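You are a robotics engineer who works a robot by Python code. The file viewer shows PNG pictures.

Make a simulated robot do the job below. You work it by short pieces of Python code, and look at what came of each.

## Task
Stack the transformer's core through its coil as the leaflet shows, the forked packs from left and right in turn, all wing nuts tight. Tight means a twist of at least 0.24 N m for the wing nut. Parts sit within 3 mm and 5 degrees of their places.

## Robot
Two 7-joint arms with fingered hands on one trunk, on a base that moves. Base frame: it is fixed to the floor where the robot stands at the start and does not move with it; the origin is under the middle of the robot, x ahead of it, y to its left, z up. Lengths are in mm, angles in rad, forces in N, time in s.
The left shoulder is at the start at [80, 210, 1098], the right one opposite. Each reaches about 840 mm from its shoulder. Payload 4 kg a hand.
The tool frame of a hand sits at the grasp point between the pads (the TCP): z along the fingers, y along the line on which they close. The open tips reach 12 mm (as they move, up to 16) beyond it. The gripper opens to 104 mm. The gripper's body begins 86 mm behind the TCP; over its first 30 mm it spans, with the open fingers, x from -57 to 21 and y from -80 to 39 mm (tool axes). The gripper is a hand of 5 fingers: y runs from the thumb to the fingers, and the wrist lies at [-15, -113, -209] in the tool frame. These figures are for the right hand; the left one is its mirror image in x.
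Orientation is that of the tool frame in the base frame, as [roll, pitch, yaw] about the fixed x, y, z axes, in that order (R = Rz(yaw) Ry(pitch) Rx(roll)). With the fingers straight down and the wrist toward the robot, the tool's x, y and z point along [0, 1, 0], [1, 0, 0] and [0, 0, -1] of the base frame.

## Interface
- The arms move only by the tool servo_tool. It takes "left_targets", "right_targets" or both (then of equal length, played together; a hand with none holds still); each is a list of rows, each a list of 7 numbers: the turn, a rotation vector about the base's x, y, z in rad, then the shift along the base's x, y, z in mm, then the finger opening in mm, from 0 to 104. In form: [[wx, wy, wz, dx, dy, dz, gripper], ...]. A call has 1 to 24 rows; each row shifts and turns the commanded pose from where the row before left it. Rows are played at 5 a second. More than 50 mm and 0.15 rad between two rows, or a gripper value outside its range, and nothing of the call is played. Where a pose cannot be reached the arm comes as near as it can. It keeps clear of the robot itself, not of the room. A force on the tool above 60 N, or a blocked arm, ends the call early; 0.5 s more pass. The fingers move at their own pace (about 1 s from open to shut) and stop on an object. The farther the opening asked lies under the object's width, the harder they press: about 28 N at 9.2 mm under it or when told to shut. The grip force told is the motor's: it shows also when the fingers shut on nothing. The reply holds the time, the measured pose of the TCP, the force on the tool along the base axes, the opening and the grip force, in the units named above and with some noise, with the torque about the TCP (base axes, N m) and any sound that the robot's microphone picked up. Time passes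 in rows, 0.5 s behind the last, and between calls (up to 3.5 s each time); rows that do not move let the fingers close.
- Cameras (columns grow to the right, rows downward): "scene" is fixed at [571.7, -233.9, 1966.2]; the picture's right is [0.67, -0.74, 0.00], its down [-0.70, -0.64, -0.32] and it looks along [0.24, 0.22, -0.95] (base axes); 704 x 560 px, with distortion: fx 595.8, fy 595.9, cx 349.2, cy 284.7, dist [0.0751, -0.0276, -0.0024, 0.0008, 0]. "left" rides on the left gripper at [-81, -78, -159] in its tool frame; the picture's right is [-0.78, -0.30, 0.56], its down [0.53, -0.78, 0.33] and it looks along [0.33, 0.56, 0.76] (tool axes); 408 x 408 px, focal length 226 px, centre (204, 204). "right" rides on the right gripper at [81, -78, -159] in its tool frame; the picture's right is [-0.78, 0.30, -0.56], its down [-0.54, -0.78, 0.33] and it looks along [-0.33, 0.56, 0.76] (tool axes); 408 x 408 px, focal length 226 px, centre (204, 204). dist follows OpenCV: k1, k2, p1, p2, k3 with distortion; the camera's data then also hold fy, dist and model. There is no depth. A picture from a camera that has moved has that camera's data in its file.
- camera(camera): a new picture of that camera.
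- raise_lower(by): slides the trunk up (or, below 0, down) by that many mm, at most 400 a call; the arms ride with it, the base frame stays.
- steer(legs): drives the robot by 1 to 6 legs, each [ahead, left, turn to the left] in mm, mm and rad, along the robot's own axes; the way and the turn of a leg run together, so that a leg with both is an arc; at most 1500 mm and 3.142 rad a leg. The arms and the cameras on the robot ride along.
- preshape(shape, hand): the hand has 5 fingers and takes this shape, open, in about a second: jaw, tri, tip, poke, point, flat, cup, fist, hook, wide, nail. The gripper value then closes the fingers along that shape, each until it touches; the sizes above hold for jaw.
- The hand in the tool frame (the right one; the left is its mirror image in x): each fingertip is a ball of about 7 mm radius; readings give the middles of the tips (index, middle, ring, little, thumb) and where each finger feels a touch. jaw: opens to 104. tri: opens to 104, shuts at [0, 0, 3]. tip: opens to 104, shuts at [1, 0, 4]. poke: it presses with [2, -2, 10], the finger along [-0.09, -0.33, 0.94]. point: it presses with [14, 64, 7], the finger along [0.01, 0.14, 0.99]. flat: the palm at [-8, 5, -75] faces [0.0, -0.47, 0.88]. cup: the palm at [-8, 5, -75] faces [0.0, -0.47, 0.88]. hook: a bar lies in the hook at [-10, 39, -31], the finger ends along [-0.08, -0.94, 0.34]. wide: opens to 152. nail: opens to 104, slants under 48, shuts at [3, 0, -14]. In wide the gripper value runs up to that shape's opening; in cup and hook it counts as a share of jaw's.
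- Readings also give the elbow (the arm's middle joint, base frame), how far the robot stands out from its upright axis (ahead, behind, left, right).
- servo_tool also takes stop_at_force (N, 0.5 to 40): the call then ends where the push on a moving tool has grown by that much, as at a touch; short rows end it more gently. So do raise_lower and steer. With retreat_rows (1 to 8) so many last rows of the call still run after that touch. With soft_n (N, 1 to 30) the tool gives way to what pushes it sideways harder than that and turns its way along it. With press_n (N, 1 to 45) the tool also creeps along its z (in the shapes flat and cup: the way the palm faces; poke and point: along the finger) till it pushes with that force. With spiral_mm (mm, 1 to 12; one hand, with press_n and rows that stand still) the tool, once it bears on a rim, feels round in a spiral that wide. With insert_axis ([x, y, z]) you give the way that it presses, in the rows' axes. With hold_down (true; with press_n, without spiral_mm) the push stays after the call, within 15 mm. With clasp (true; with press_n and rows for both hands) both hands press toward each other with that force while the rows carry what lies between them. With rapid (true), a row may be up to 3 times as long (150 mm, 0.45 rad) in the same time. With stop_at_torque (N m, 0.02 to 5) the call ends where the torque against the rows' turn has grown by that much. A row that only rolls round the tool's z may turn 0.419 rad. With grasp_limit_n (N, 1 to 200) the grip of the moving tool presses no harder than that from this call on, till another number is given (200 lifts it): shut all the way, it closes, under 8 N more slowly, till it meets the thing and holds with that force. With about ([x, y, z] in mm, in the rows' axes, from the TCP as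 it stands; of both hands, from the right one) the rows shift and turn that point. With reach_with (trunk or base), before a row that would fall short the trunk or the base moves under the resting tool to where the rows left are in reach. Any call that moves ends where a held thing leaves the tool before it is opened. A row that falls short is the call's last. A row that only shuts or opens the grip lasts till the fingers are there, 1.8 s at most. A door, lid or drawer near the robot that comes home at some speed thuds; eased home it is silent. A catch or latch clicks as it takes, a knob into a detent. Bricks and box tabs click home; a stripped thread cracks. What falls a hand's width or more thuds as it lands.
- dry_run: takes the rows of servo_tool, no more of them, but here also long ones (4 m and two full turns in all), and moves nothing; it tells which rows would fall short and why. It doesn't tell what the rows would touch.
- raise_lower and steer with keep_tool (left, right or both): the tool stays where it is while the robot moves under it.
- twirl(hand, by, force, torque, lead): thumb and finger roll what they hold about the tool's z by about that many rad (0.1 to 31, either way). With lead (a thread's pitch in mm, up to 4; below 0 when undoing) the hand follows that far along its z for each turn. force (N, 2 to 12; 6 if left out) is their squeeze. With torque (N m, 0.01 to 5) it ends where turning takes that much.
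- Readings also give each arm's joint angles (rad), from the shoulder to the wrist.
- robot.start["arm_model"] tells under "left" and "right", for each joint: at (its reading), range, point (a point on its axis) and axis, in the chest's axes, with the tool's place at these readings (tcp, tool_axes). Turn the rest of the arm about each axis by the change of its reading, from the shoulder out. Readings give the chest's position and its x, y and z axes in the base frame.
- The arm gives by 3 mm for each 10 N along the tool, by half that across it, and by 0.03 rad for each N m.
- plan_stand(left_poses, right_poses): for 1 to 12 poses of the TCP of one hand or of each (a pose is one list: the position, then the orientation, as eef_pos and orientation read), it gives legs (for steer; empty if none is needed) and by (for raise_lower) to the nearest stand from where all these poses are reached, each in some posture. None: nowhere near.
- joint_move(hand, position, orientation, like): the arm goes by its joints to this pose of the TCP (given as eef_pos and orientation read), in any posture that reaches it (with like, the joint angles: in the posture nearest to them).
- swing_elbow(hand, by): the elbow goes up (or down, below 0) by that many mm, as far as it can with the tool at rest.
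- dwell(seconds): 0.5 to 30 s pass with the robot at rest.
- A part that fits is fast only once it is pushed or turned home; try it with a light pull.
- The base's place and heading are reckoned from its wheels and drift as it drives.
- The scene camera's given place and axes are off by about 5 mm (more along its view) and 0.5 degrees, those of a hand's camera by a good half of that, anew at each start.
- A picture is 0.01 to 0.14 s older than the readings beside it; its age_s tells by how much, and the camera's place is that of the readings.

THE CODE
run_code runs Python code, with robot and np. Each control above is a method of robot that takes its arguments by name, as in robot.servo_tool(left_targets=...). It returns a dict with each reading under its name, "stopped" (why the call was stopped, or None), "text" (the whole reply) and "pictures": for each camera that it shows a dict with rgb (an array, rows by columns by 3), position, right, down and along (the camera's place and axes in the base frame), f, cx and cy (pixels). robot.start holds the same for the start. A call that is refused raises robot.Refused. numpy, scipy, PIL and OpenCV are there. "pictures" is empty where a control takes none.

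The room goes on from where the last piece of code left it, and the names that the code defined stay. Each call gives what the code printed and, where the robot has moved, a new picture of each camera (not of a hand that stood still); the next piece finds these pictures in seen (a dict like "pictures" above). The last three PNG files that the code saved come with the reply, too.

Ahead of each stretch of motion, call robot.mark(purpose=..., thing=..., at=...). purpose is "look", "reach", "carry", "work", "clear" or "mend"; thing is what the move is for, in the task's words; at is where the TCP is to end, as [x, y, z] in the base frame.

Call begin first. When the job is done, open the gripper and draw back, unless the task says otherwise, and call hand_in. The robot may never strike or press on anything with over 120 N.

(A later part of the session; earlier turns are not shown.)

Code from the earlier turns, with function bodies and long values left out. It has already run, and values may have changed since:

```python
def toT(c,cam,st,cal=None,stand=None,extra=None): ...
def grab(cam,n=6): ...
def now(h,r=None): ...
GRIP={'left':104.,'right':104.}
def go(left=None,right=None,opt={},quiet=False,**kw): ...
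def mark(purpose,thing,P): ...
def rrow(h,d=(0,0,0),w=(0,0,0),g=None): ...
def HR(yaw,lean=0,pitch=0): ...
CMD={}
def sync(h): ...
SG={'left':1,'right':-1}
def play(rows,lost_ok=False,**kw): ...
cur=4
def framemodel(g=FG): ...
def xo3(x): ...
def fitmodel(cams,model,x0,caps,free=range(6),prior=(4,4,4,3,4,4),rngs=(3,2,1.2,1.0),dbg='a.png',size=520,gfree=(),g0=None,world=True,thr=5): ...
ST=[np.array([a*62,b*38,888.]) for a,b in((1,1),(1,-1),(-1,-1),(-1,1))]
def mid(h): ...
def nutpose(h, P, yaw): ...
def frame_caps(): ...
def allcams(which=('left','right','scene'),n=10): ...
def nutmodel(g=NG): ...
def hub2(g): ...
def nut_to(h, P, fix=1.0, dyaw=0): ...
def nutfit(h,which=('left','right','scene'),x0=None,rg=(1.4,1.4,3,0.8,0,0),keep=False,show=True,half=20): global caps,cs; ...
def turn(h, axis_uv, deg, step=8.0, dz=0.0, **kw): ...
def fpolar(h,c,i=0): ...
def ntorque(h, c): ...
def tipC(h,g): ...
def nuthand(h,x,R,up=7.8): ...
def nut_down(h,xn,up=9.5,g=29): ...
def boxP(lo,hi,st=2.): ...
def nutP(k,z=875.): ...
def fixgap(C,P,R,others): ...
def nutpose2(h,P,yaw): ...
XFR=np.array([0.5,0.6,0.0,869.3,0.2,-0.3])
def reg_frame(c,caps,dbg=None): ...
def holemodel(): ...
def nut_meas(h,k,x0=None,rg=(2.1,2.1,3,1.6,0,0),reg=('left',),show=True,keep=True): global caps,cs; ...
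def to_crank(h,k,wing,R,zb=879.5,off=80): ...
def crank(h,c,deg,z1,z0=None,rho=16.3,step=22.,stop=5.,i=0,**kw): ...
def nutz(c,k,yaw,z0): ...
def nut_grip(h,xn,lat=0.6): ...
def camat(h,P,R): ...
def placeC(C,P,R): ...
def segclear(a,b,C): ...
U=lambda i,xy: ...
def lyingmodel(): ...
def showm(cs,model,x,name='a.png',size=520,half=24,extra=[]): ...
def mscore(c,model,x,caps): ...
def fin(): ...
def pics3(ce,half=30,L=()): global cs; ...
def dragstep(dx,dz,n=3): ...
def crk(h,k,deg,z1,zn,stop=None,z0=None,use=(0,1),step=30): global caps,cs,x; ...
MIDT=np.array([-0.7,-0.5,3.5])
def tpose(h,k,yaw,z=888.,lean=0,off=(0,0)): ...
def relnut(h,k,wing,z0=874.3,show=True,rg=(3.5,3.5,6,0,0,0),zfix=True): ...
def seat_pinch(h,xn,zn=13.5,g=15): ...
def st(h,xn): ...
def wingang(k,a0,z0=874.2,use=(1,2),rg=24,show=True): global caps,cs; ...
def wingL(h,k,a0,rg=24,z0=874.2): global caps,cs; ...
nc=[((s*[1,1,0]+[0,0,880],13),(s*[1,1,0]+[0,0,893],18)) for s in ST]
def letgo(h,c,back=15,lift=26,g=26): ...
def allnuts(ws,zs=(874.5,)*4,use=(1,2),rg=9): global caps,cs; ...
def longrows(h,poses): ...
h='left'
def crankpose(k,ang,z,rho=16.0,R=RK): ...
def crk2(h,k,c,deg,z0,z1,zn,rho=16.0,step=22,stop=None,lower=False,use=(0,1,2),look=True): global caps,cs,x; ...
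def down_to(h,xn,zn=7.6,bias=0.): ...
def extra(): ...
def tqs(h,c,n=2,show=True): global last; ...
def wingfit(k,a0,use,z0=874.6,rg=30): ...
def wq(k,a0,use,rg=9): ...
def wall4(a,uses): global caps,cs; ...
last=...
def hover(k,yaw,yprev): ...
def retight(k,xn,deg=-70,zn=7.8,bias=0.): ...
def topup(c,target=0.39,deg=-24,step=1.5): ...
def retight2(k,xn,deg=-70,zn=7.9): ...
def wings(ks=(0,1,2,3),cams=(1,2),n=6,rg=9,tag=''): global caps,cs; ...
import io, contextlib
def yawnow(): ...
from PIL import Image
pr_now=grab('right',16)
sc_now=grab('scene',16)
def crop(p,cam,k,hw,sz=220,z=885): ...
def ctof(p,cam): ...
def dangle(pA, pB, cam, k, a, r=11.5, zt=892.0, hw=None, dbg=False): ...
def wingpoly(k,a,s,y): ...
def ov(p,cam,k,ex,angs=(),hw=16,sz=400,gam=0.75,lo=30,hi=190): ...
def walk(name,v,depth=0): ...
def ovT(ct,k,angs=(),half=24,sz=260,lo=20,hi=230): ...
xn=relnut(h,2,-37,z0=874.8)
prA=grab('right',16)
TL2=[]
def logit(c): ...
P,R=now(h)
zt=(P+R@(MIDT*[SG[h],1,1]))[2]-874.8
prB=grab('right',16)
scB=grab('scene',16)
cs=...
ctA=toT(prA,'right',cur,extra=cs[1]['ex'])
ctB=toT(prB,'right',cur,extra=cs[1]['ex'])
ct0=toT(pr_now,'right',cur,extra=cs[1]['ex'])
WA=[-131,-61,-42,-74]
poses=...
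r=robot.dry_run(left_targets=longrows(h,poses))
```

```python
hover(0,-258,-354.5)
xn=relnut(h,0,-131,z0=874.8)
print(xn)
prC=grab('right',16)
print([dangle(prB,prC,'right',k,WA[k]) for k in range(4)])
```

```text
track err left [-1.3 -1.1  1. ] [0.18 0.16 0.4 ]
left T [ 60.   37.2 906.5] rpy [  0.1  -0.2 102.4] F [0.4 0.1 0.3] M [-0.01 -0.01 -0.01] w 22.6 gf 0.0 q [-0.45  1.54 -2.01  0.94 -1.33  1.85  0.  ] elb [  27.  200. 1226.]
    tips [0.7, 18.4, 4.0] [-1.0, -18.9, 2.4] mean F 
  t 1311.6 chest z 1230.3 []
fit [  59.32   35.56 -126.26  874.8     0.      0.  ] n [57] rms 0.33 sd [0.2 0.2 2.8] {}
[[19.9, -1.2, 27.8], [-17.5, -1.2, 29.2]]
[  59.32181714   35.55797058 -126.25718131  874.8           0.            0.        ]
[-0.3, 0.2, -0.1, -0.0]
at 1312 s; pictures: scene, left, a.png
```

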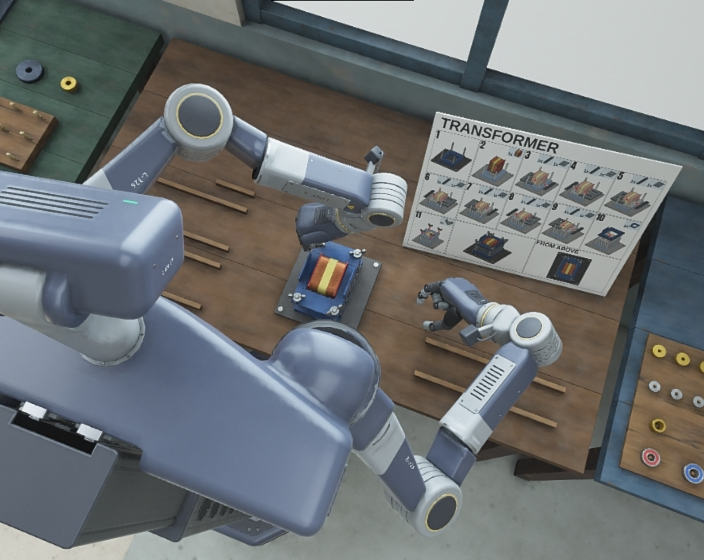

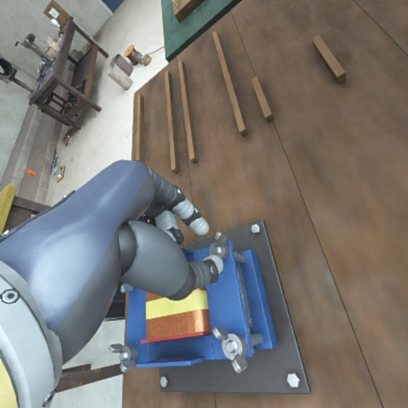

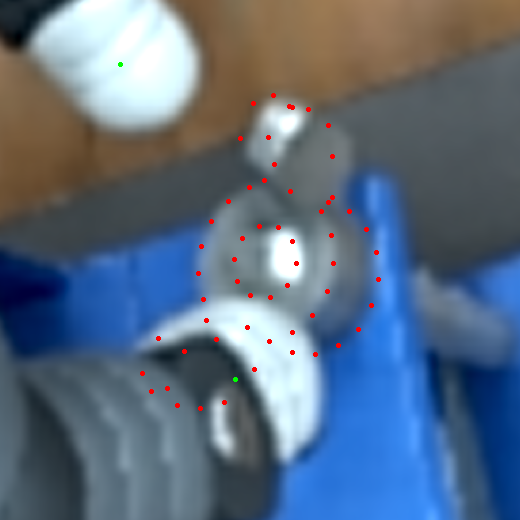

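```python
TL2=[]
xn[2]=-131
mark('reach','wing nut (to retighten it)',np.r_[ST[0][:2],883])
down_to(h,xn,zn=7.8,bias=0)
P,R=now(h); zt=(P+R@(MIDT*[SG[h],1,1]))[2]-874.8
print('zt',zt)
if zt<10.5:
    d=xo3(xn)+[0,0,7.9]-(P+R@MIDT); d[:2]*=0.6; d[2]=0.4 if last['stopped'] else max(d[2],-1.2)
    play({h:[rrow(h,d),rrow(h,g=0)]},grasp_limit_n=11,quiet=True); st(h,xn); logit(mid(h)[:2])
    c=(xn[:2]+mid(h)[:2])/2; mark('work','wing nut (retighten it)',now(h)[0])
    with contextlib.redirect_stdout(io.StringIO()):
        turn(h,c,-30,step=5,stop_at_torque=0.2); t=logit(c)
        if t<0.3:
            turn(h,c,-40,step=1.9,stop_at_torque=float(np.clip(0.35-t,0.05,0.3))); t=logit(c)
    t=tqs(h,c,1); logit(c)
    if t<0.35 and yawnow()>38: t=topup(c,target=0.37,deg=-14,step=1.2); logit(c)
    print('final',t,yawnow())
    if t>0.3:
        mark('clear','wing nut',np.r_[ST[0][:2],908]); letgo(h,c,back=18)
for l in TL2: print(l['t'],l['yaw'],l['tq'],l['stopped'],l['tips'],l['ex'])
prD=grab('right',16)
for k in range(4): print(k,[dangle(prC,l['pr'],'right',k,WA[k]) for l in TL2],dangle(prC,prD,'right',k,WA[k]))
with contextlib.redirect_stdout(io.StringIO()): cs,caps=allcams(n=10)
Image.fromarray(np.vstack([np.hstack([ovT(toT(p,'right',cur,extra=cs[1]['ex']),k,((WA[k],'red'),)) for k in range(4)]) for p in (prC,prD)])).save('a.png')
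```

```text
[ -0.6  -0.8 -11. ]
None
tips [[18.0, 0.1, 8.2], [-19.4, 0.1, 9.6]] tool [0.7, 18.4, 4.0] [-1.0, -18.9, 2.4] touch None w 22.6 gf 0.1 tq [0.0]
zt 8.596833269053263
tips [[12.8, 2.8, 6.5], [-11.1, 2.8, 7.4]] tool [-0.8, 12.5, 3.6] [0.8, -11.4, 2.7] touch [[-1.1, 8.2, 4.0], None, None, None, [-0.3, -8.4, 2.0]] w 12.0 gf 4.7 tq [-0.0]
[ 58.3  37.3 886.3] mean [-0.2  1.3  0.9] tq 0.27 [-1.2, 8.7, 4.4] [-4.9, -9.0, 2.1] 10.7 []
left T [ 56.9  38.6 885.3] rpy [ 0.5 -0.4 52.9] F [ 1.1 -0.2 -0.1] M [ 0.01 -0.04  0.35] w 6.3 gf 11.7 q [-0.43  1.61 -2.14  1.35 -1.67  1.62 -0.43] elb [  30.  204. 1251.]
    tips [-1.2, 8.7, 4.4] [-5.6, -8.6, 2.4] mean F 
  t 1322.1 chest z 1230.2 ['left_touch: [[-1.5, 12.1, -1.8], -, -, -, [-4.4, -9.4, -0.7]]', 'stopped in row 4 (left hand): the torque grew by the amount asked; the commanded pose is now the measured one']
tips [[10.1, 0.1, 6.2], [-7.8, 0.1, 8.0]] tool [-1.2, 8.7, 4.4] [-5.6, -8.6, 2.4] touch [[-1.5, 12.1, -1.8], None, None, None, [-4.4, -9.4, -0.7]] w 6.3 gf 11.7 tq [0.347]
[ 56.9  38.6 885.3] mean [1.4 0.4 0. ] tq 0.324 [-1.2, 8.7, 4.4] [-5.6, -8.6, 2.4] 11.8 []
final 0.324 52.9
  track err left [-0.3 -0.9  2.1] [ 0.11 -0.02 -0.57]
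left T [ 57.1  36.3 913.4] rpy [ 0.5 -0.5 81.4] F [0.4 0.6 0.2] M [ 0.03 -0.04  0.01] w 25.7 gf 0.0 q [-0.46  1.6  -2.05  1.12 -1.45  1.8  -0.2 ] elb [  29.  199. 1244.]
    tips [-0.5, 20.1, 3.8] [0.7, -20.5, 3.0] mean F 
  t 1325.5 chest z 1230.3 []
1315.3 102.3 -0.001 None ([-0.8, 12.5, 3.6], [0.8, -11.4, 2.7]) []
1317.0 72.1 0.06 None ([-0.5, 9.5, 2.7], [-1.6, -11.0, 1.9]) []
1320.4 55.5 0.313 stopped in row 11 (left hand): the torque grew by the amount asked; the commanded pose is now the measured one ([-1.2, 8.7, 4.4], [-4.9, -9.0, 2.1]) ['stopped in row 11 (left hand): the torque grew by the amount asked; the commanded pose is now the measured one']
1320.9 55.5 0.27 None ([-1.2, 8.7, 4.4], [-4.9, -9.0, 2.1]) []
1322.6 52.9 0.324 None ([-1.2, 8.7, 4.4], [-5.6, -8.6, 2.4]) []
0 [-7.7, -5.7, -4.8, -5.0, -15.9] 28.4
1 [-0.3, 0.1, 0.1, -0.2, -0.0] 0.3
2 [0.4, 0.5, 0.8, 1.0, 0.7] 1.8
3 [0.3, 1.3, 0.4, 1.0, 0.6] 0.6
at 1325 s; pictures: scene, left, a.png
```

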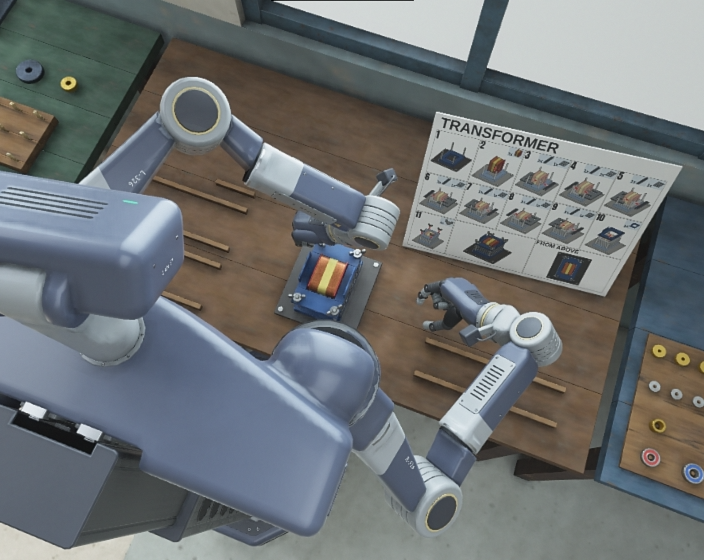

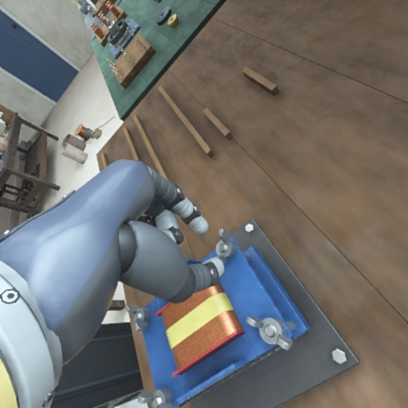

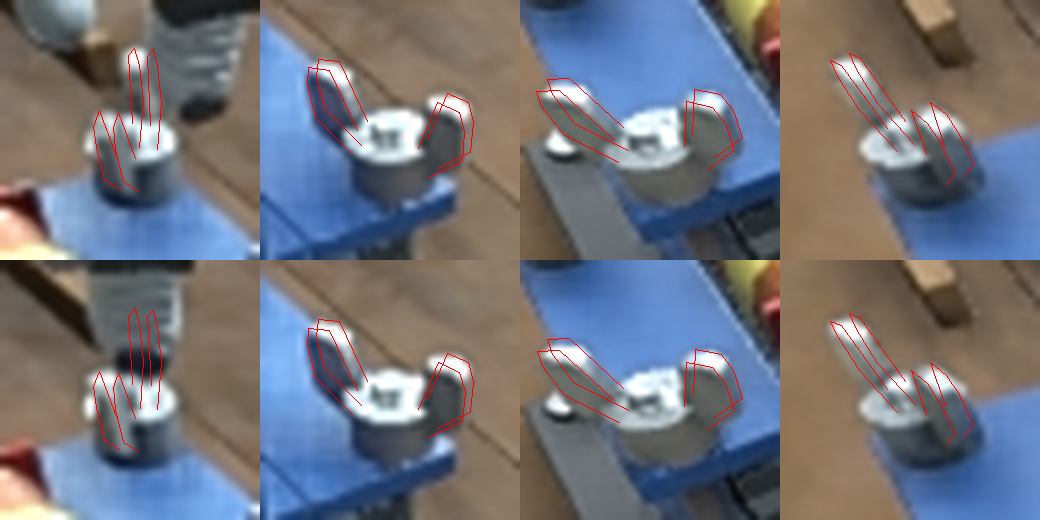

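```python
print([wq(0,g,(0,),rg=8) for g in (-125,-132,-140)],[wq(0,g,(1,),rg=8) for g in (-125,-132,-140)])
Image.fromarray(np.hstack([ovT(cs[0],0,((-131,'red'),),sz=400),ovT(cs[0],0,(),sz=400),ovT(cs[1],0,((-131,'red'),),sz=400)])).save('a.png')
sync('left'); sync('right')
print(now('right'), GRIP)
poses=[(np.array([55,45,950.]),HR(-283)),(np.array([35,130,985.]),HR(-310)),(np.array([0,230,995.]),HR(-340))]
r=robot.dry_run(left_targets=longrows('left',poses)); print(r['text'][:700])
```

```text
[-134.8, -137.5, -137.4] [-120.2, -135.7, -136.3]
(array([  -5.40050799, -199.99715896,  877.4       ]), array([[-0.51287569,  0.81674238, -0.26436794],
       [ 0.66491699,  0.57272673,  0.47944707],
       [ 0.54299533,  0.07011401, -0.8368035 ]])) {'left': 26.0, 'right': 32.0}
every row is in reach
left fingertips at the last pose, as now bent (base frame): [[768.0, 285.0, 989.0], [745.0, 276.0, 1040.0], [731.0, 286.0, 1049.0], [722.0, 294.0, 1055.0], [737.0, 258.0, 990.0]]
at 1325 s; pictures: scene, a.png
```

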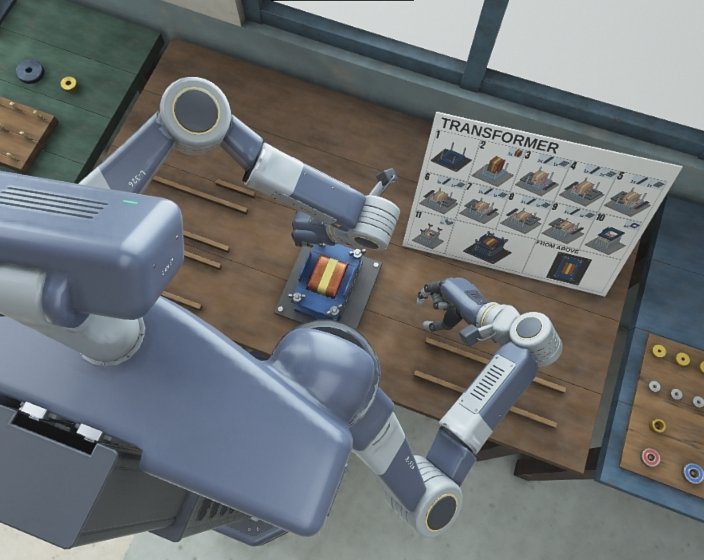

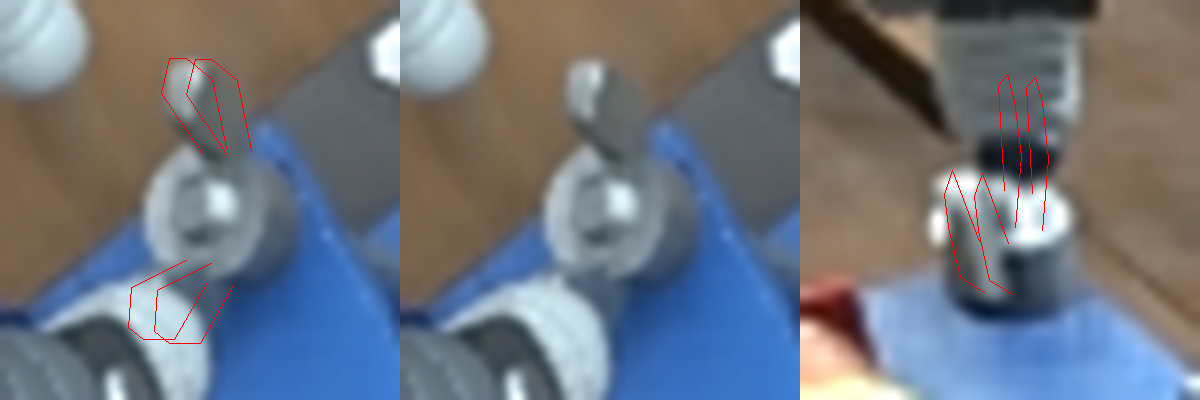

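```python
mark('clear','transformer',np.array([0,230,995.]))
PRr,RRr=CMD['right']
go(left=[(np.array([55,45,950.]),HR(-283),40),(np.array([35,130,985.]),HR(-310),70),(np.array([0,230,995.]),HR(-340),90)],right=[(PRr,RRr,90)],vmax=30,wmax=0.12,rnd=25)
print(extra())
prE=grab('right',16); scE=grab('scene',16)
print('right vs before S0',[dangle(prB,prE,'right',k,WA[k]) for k in range(4)])
print('scene vs before S2',[dangle(sc_now,scE,'scene',k,WA[k]) for k in range(4)])
```

```text
track err left [ 0.1 -0.3  0.2] [-0.28  0.42  0.05]
  track err right [-0.1  0.3  0.1] [0. 0. 0.]
left T [  0.1 229.7 995.2] rpy [-0.1  0.5 20.1] F [ 0.2  0.5 -0.8] M [ 0.02  0.   -0.02] w 88.7 gf 0.1 q [ 0.46  1.9  -1.88  2.41 -2.05  1.56 -0.77] elb [  -5.  456. 1329.]
    tips [-0.1, 51.6, 4.4] [0.0, -53.2, 2.4] mean F 
right T [  -5.5 -199.7  877.5] rpy [33. -4. 35.] F [ 0.2  0.2 -0.5] M [ 0.02 -0.01  0.04] w 92.6 gf 0.2 q [-1.29 -0.7   1.67  1.58  1.6  -1.6  -0.74] elb [-318. -285.  998.]
    tips [-0.5, 52.3, 4.2] [0.2, -53.0, 2.5] mean F 
  t 1328.3 chest z 1231.5 []
[]
right vs before S0 [-3.3, 0.2, 1.6, 1.3]
scene vs before S2 [-2.9, 1.1, -3.7, 2.8]
at 1328 s; pictures: scene, right, left
```

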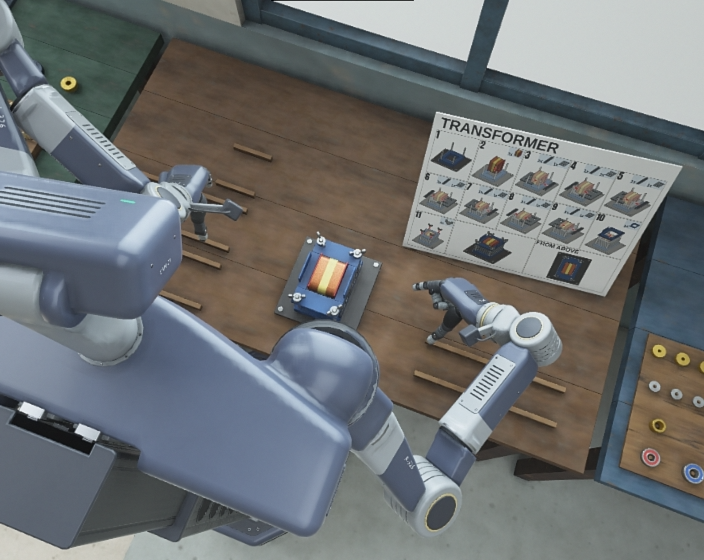

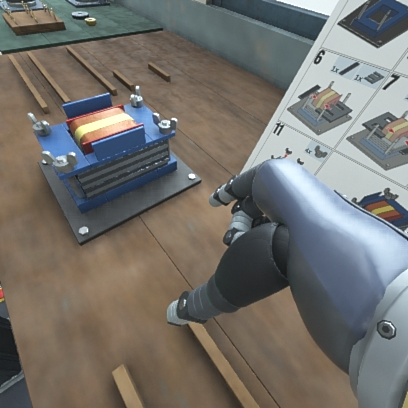

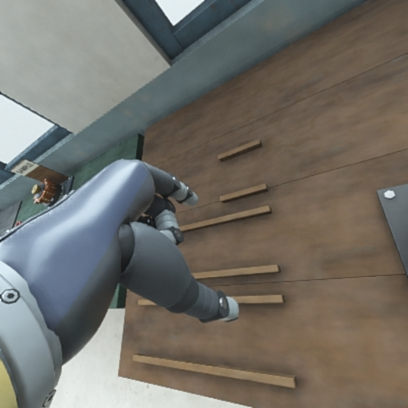

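```python
with contextlib.redirect_stdout(io.StringIO()): cs,caps=allcams(n=10)
exR=cs[1]['ex']
ps=[prC]+[l['pr'] for l in TL2]+[prD,prE]
an=((-134,'red'),)
t1=[ov(p,'right',0,exR,an,hw=13,sz=330,lo=20,hi=240) for p in ps]
Image.fromarray(np.vstack([np.hstack(t1[:4]),np.hstack(t1[4:])])).save('a.png')
t1=[ov(l['pl'],'left',0,np.zeros(6),(),hw=28,sz=330,lo=20,hi=240) for l in TL2]
Image.fromarray(np.hstack(t1)).save('b.png')
```

```text
at 1328 s; pictures: a.png, b.png
```

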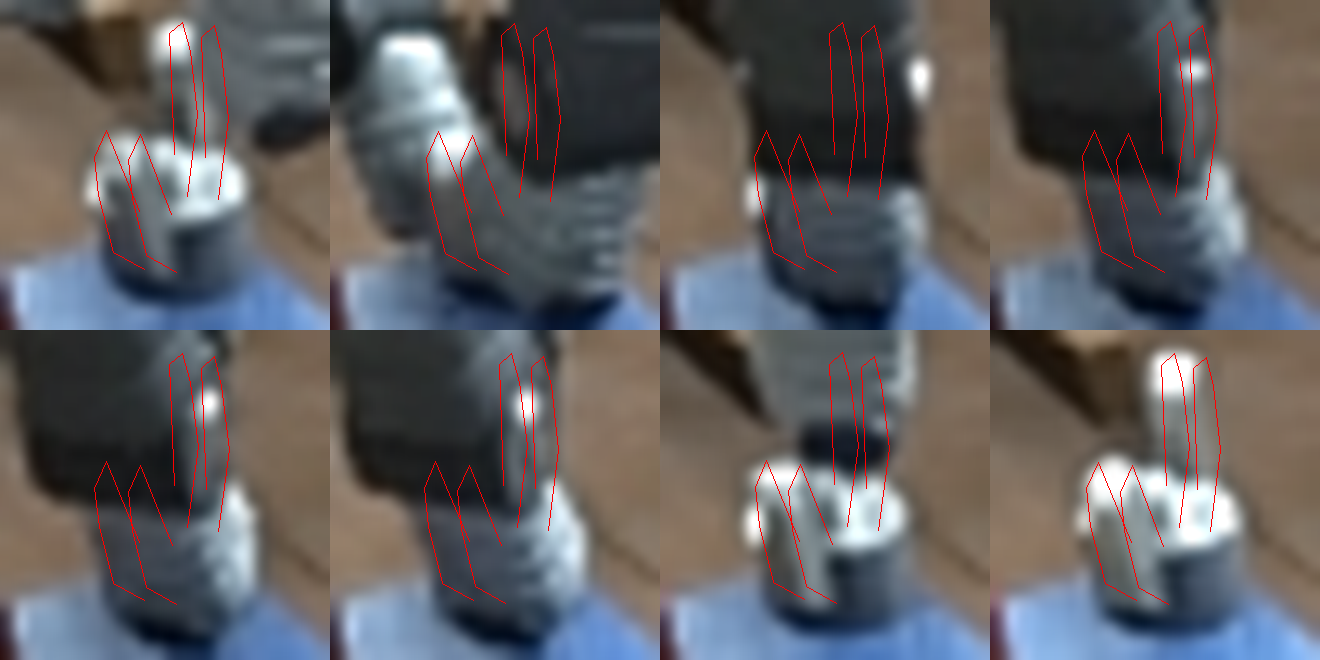

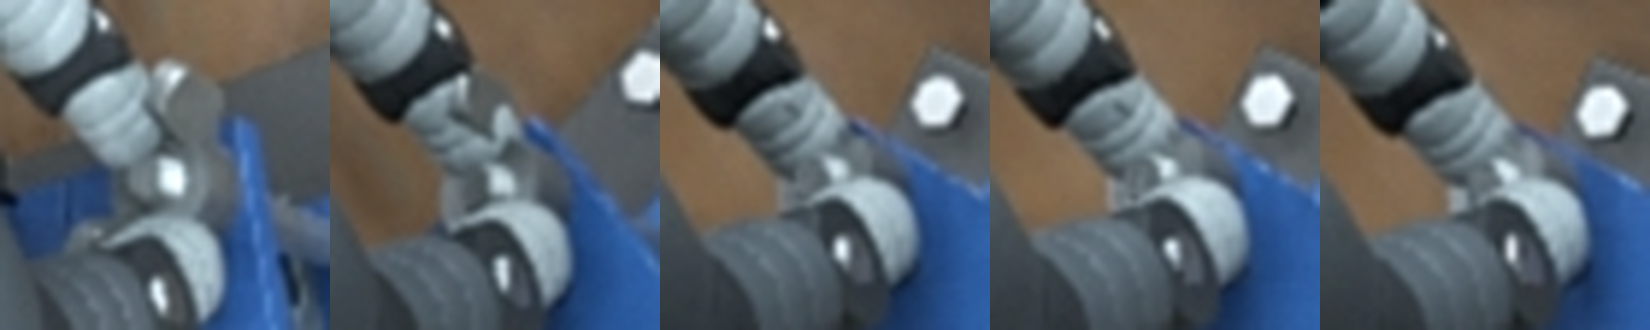

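```python
try:
    x=fitmodel(cs[1:],framemodel,XFR,caps+nc,rngs=(3,2,1.2,1),prior=(2,2,0.4,1.5,0.4,0.4),dbg=None); print('frame',np.round(x,2),'before',np.round(XFR,2))
except Exception as e: print(e)
for k,a in enumerate([-134,-61,-41,-74]):
    with contextlib.redirect_stdout(io.StringIO()): y=wingfit(k,a,(1,2),rg=4)
    print(k,np.round(y[:4],1))
im=Image.fromarray(prE['rgb'].clip(0,255).astype(np.uint8)).crop((10,70,220,260)).resize((945,855),Image.LANCZOS); im.save('a.png')
im=Image.fromarray(scE['rgb'].clip(0,255).astype(np.uint8)).crop((255,200,405,350)).resize((750,750),Image.LANCZOS); im.save('b.png')
im=Image.fromarray(scE['rgb'].clip(0,255).astype(np.uint8)).crop((395,100,695,310)).resize((1200,840),Image.LANCZOS); im.save('c.png')
```

```text
fit [ -0.71   0.36  -0.06 868.87   0.09  -0.01] n [215, 232] rms 0.36 sd [0.1 0.2 0.2 0.1 0.1 0.2] {}
frame [ -0.71   0.36  -0.06 868.87   0.09  -0.01] before [  0.5   0.6   0.  869.3   0.2  -0.3]
0 [  61.1   37.3 -133.9  875.7]
1 [ 61.5 -38.3 -60.9 874.7]
2 [-62.1 -38.3 -39.8 874.8]
3 [-62.4  37.6 -72.7 875.2]
at 1328 s; pictures: a.png, b.png, c.png
```

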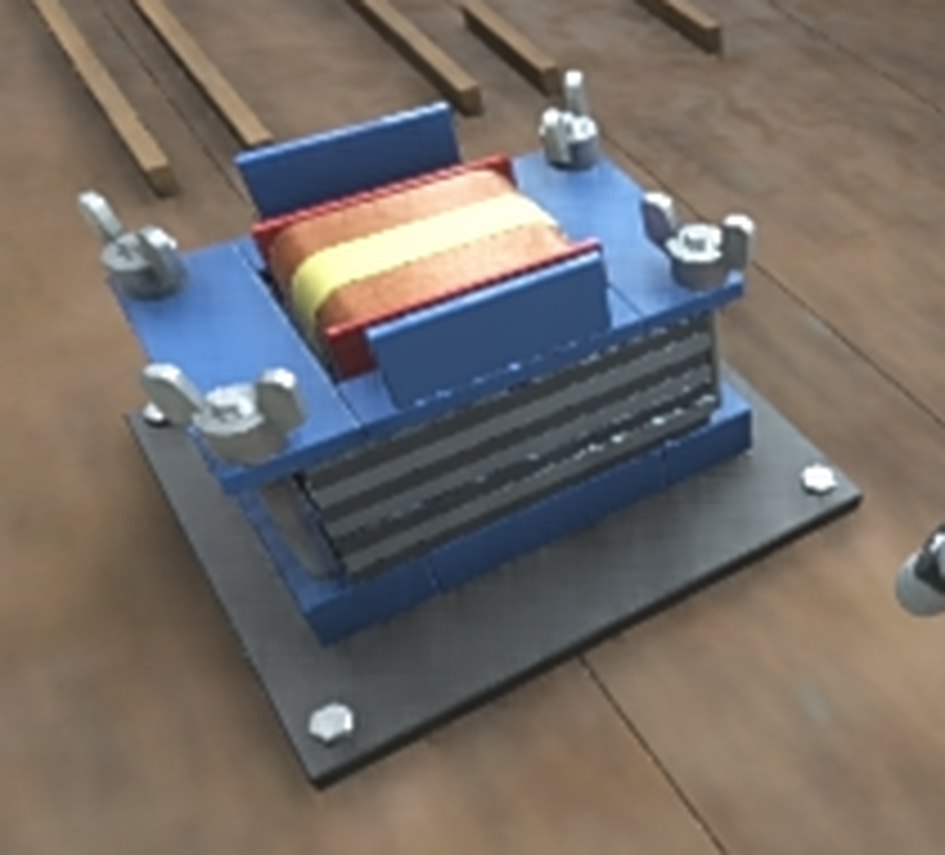

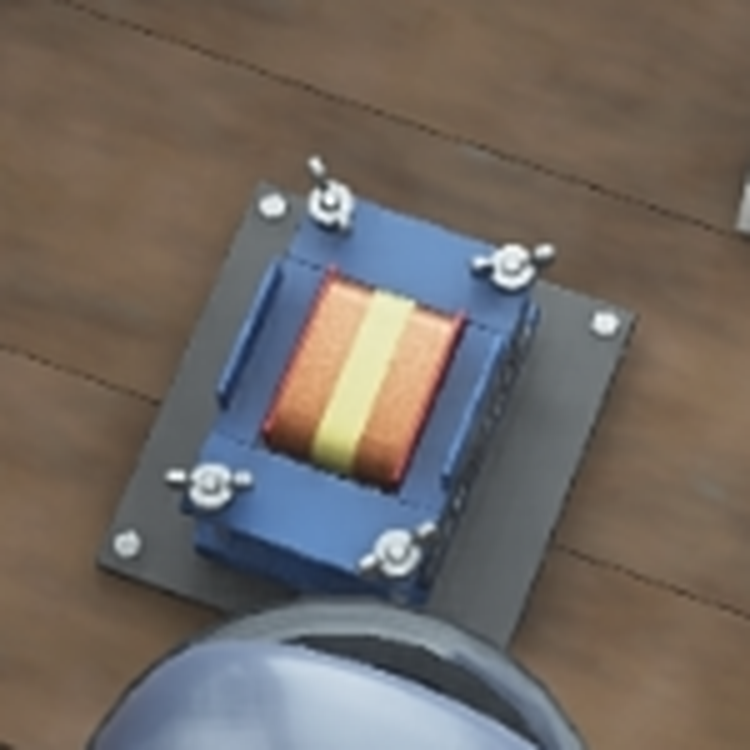

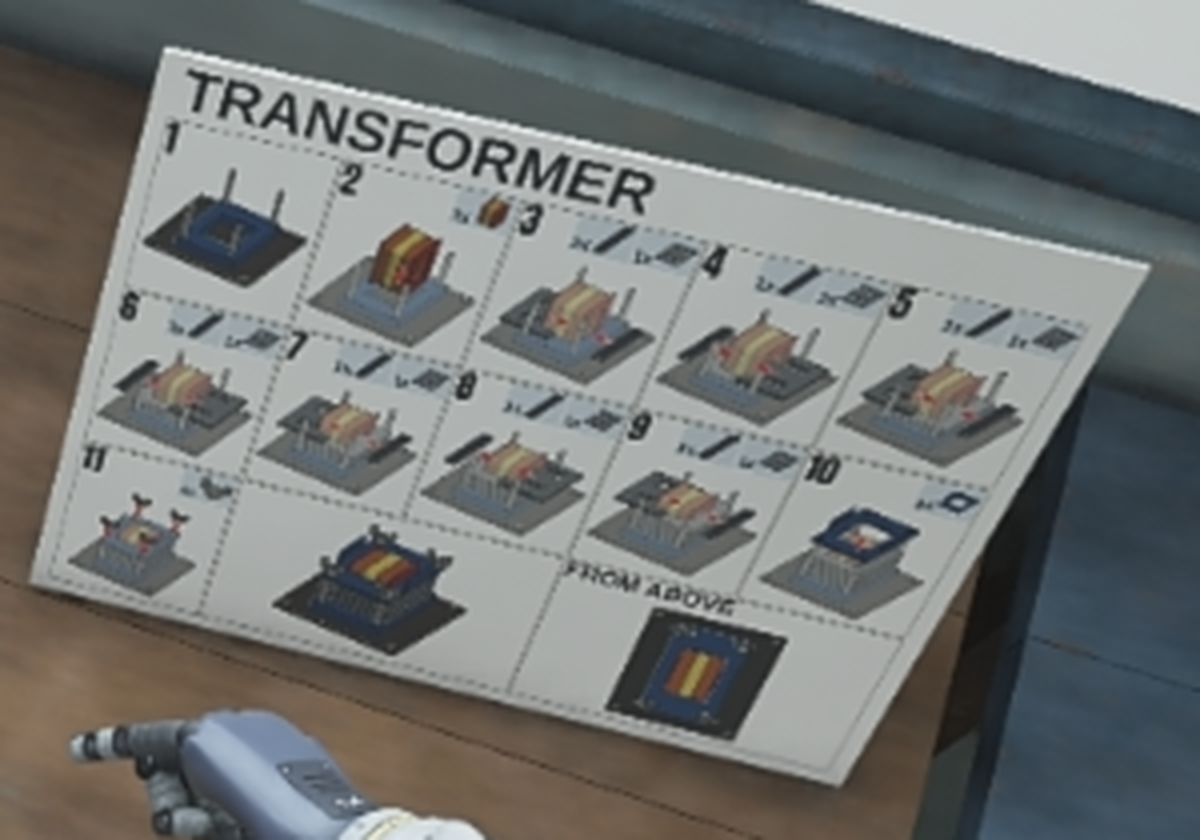

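Request:
hand_in()

```text
Handed in.
```

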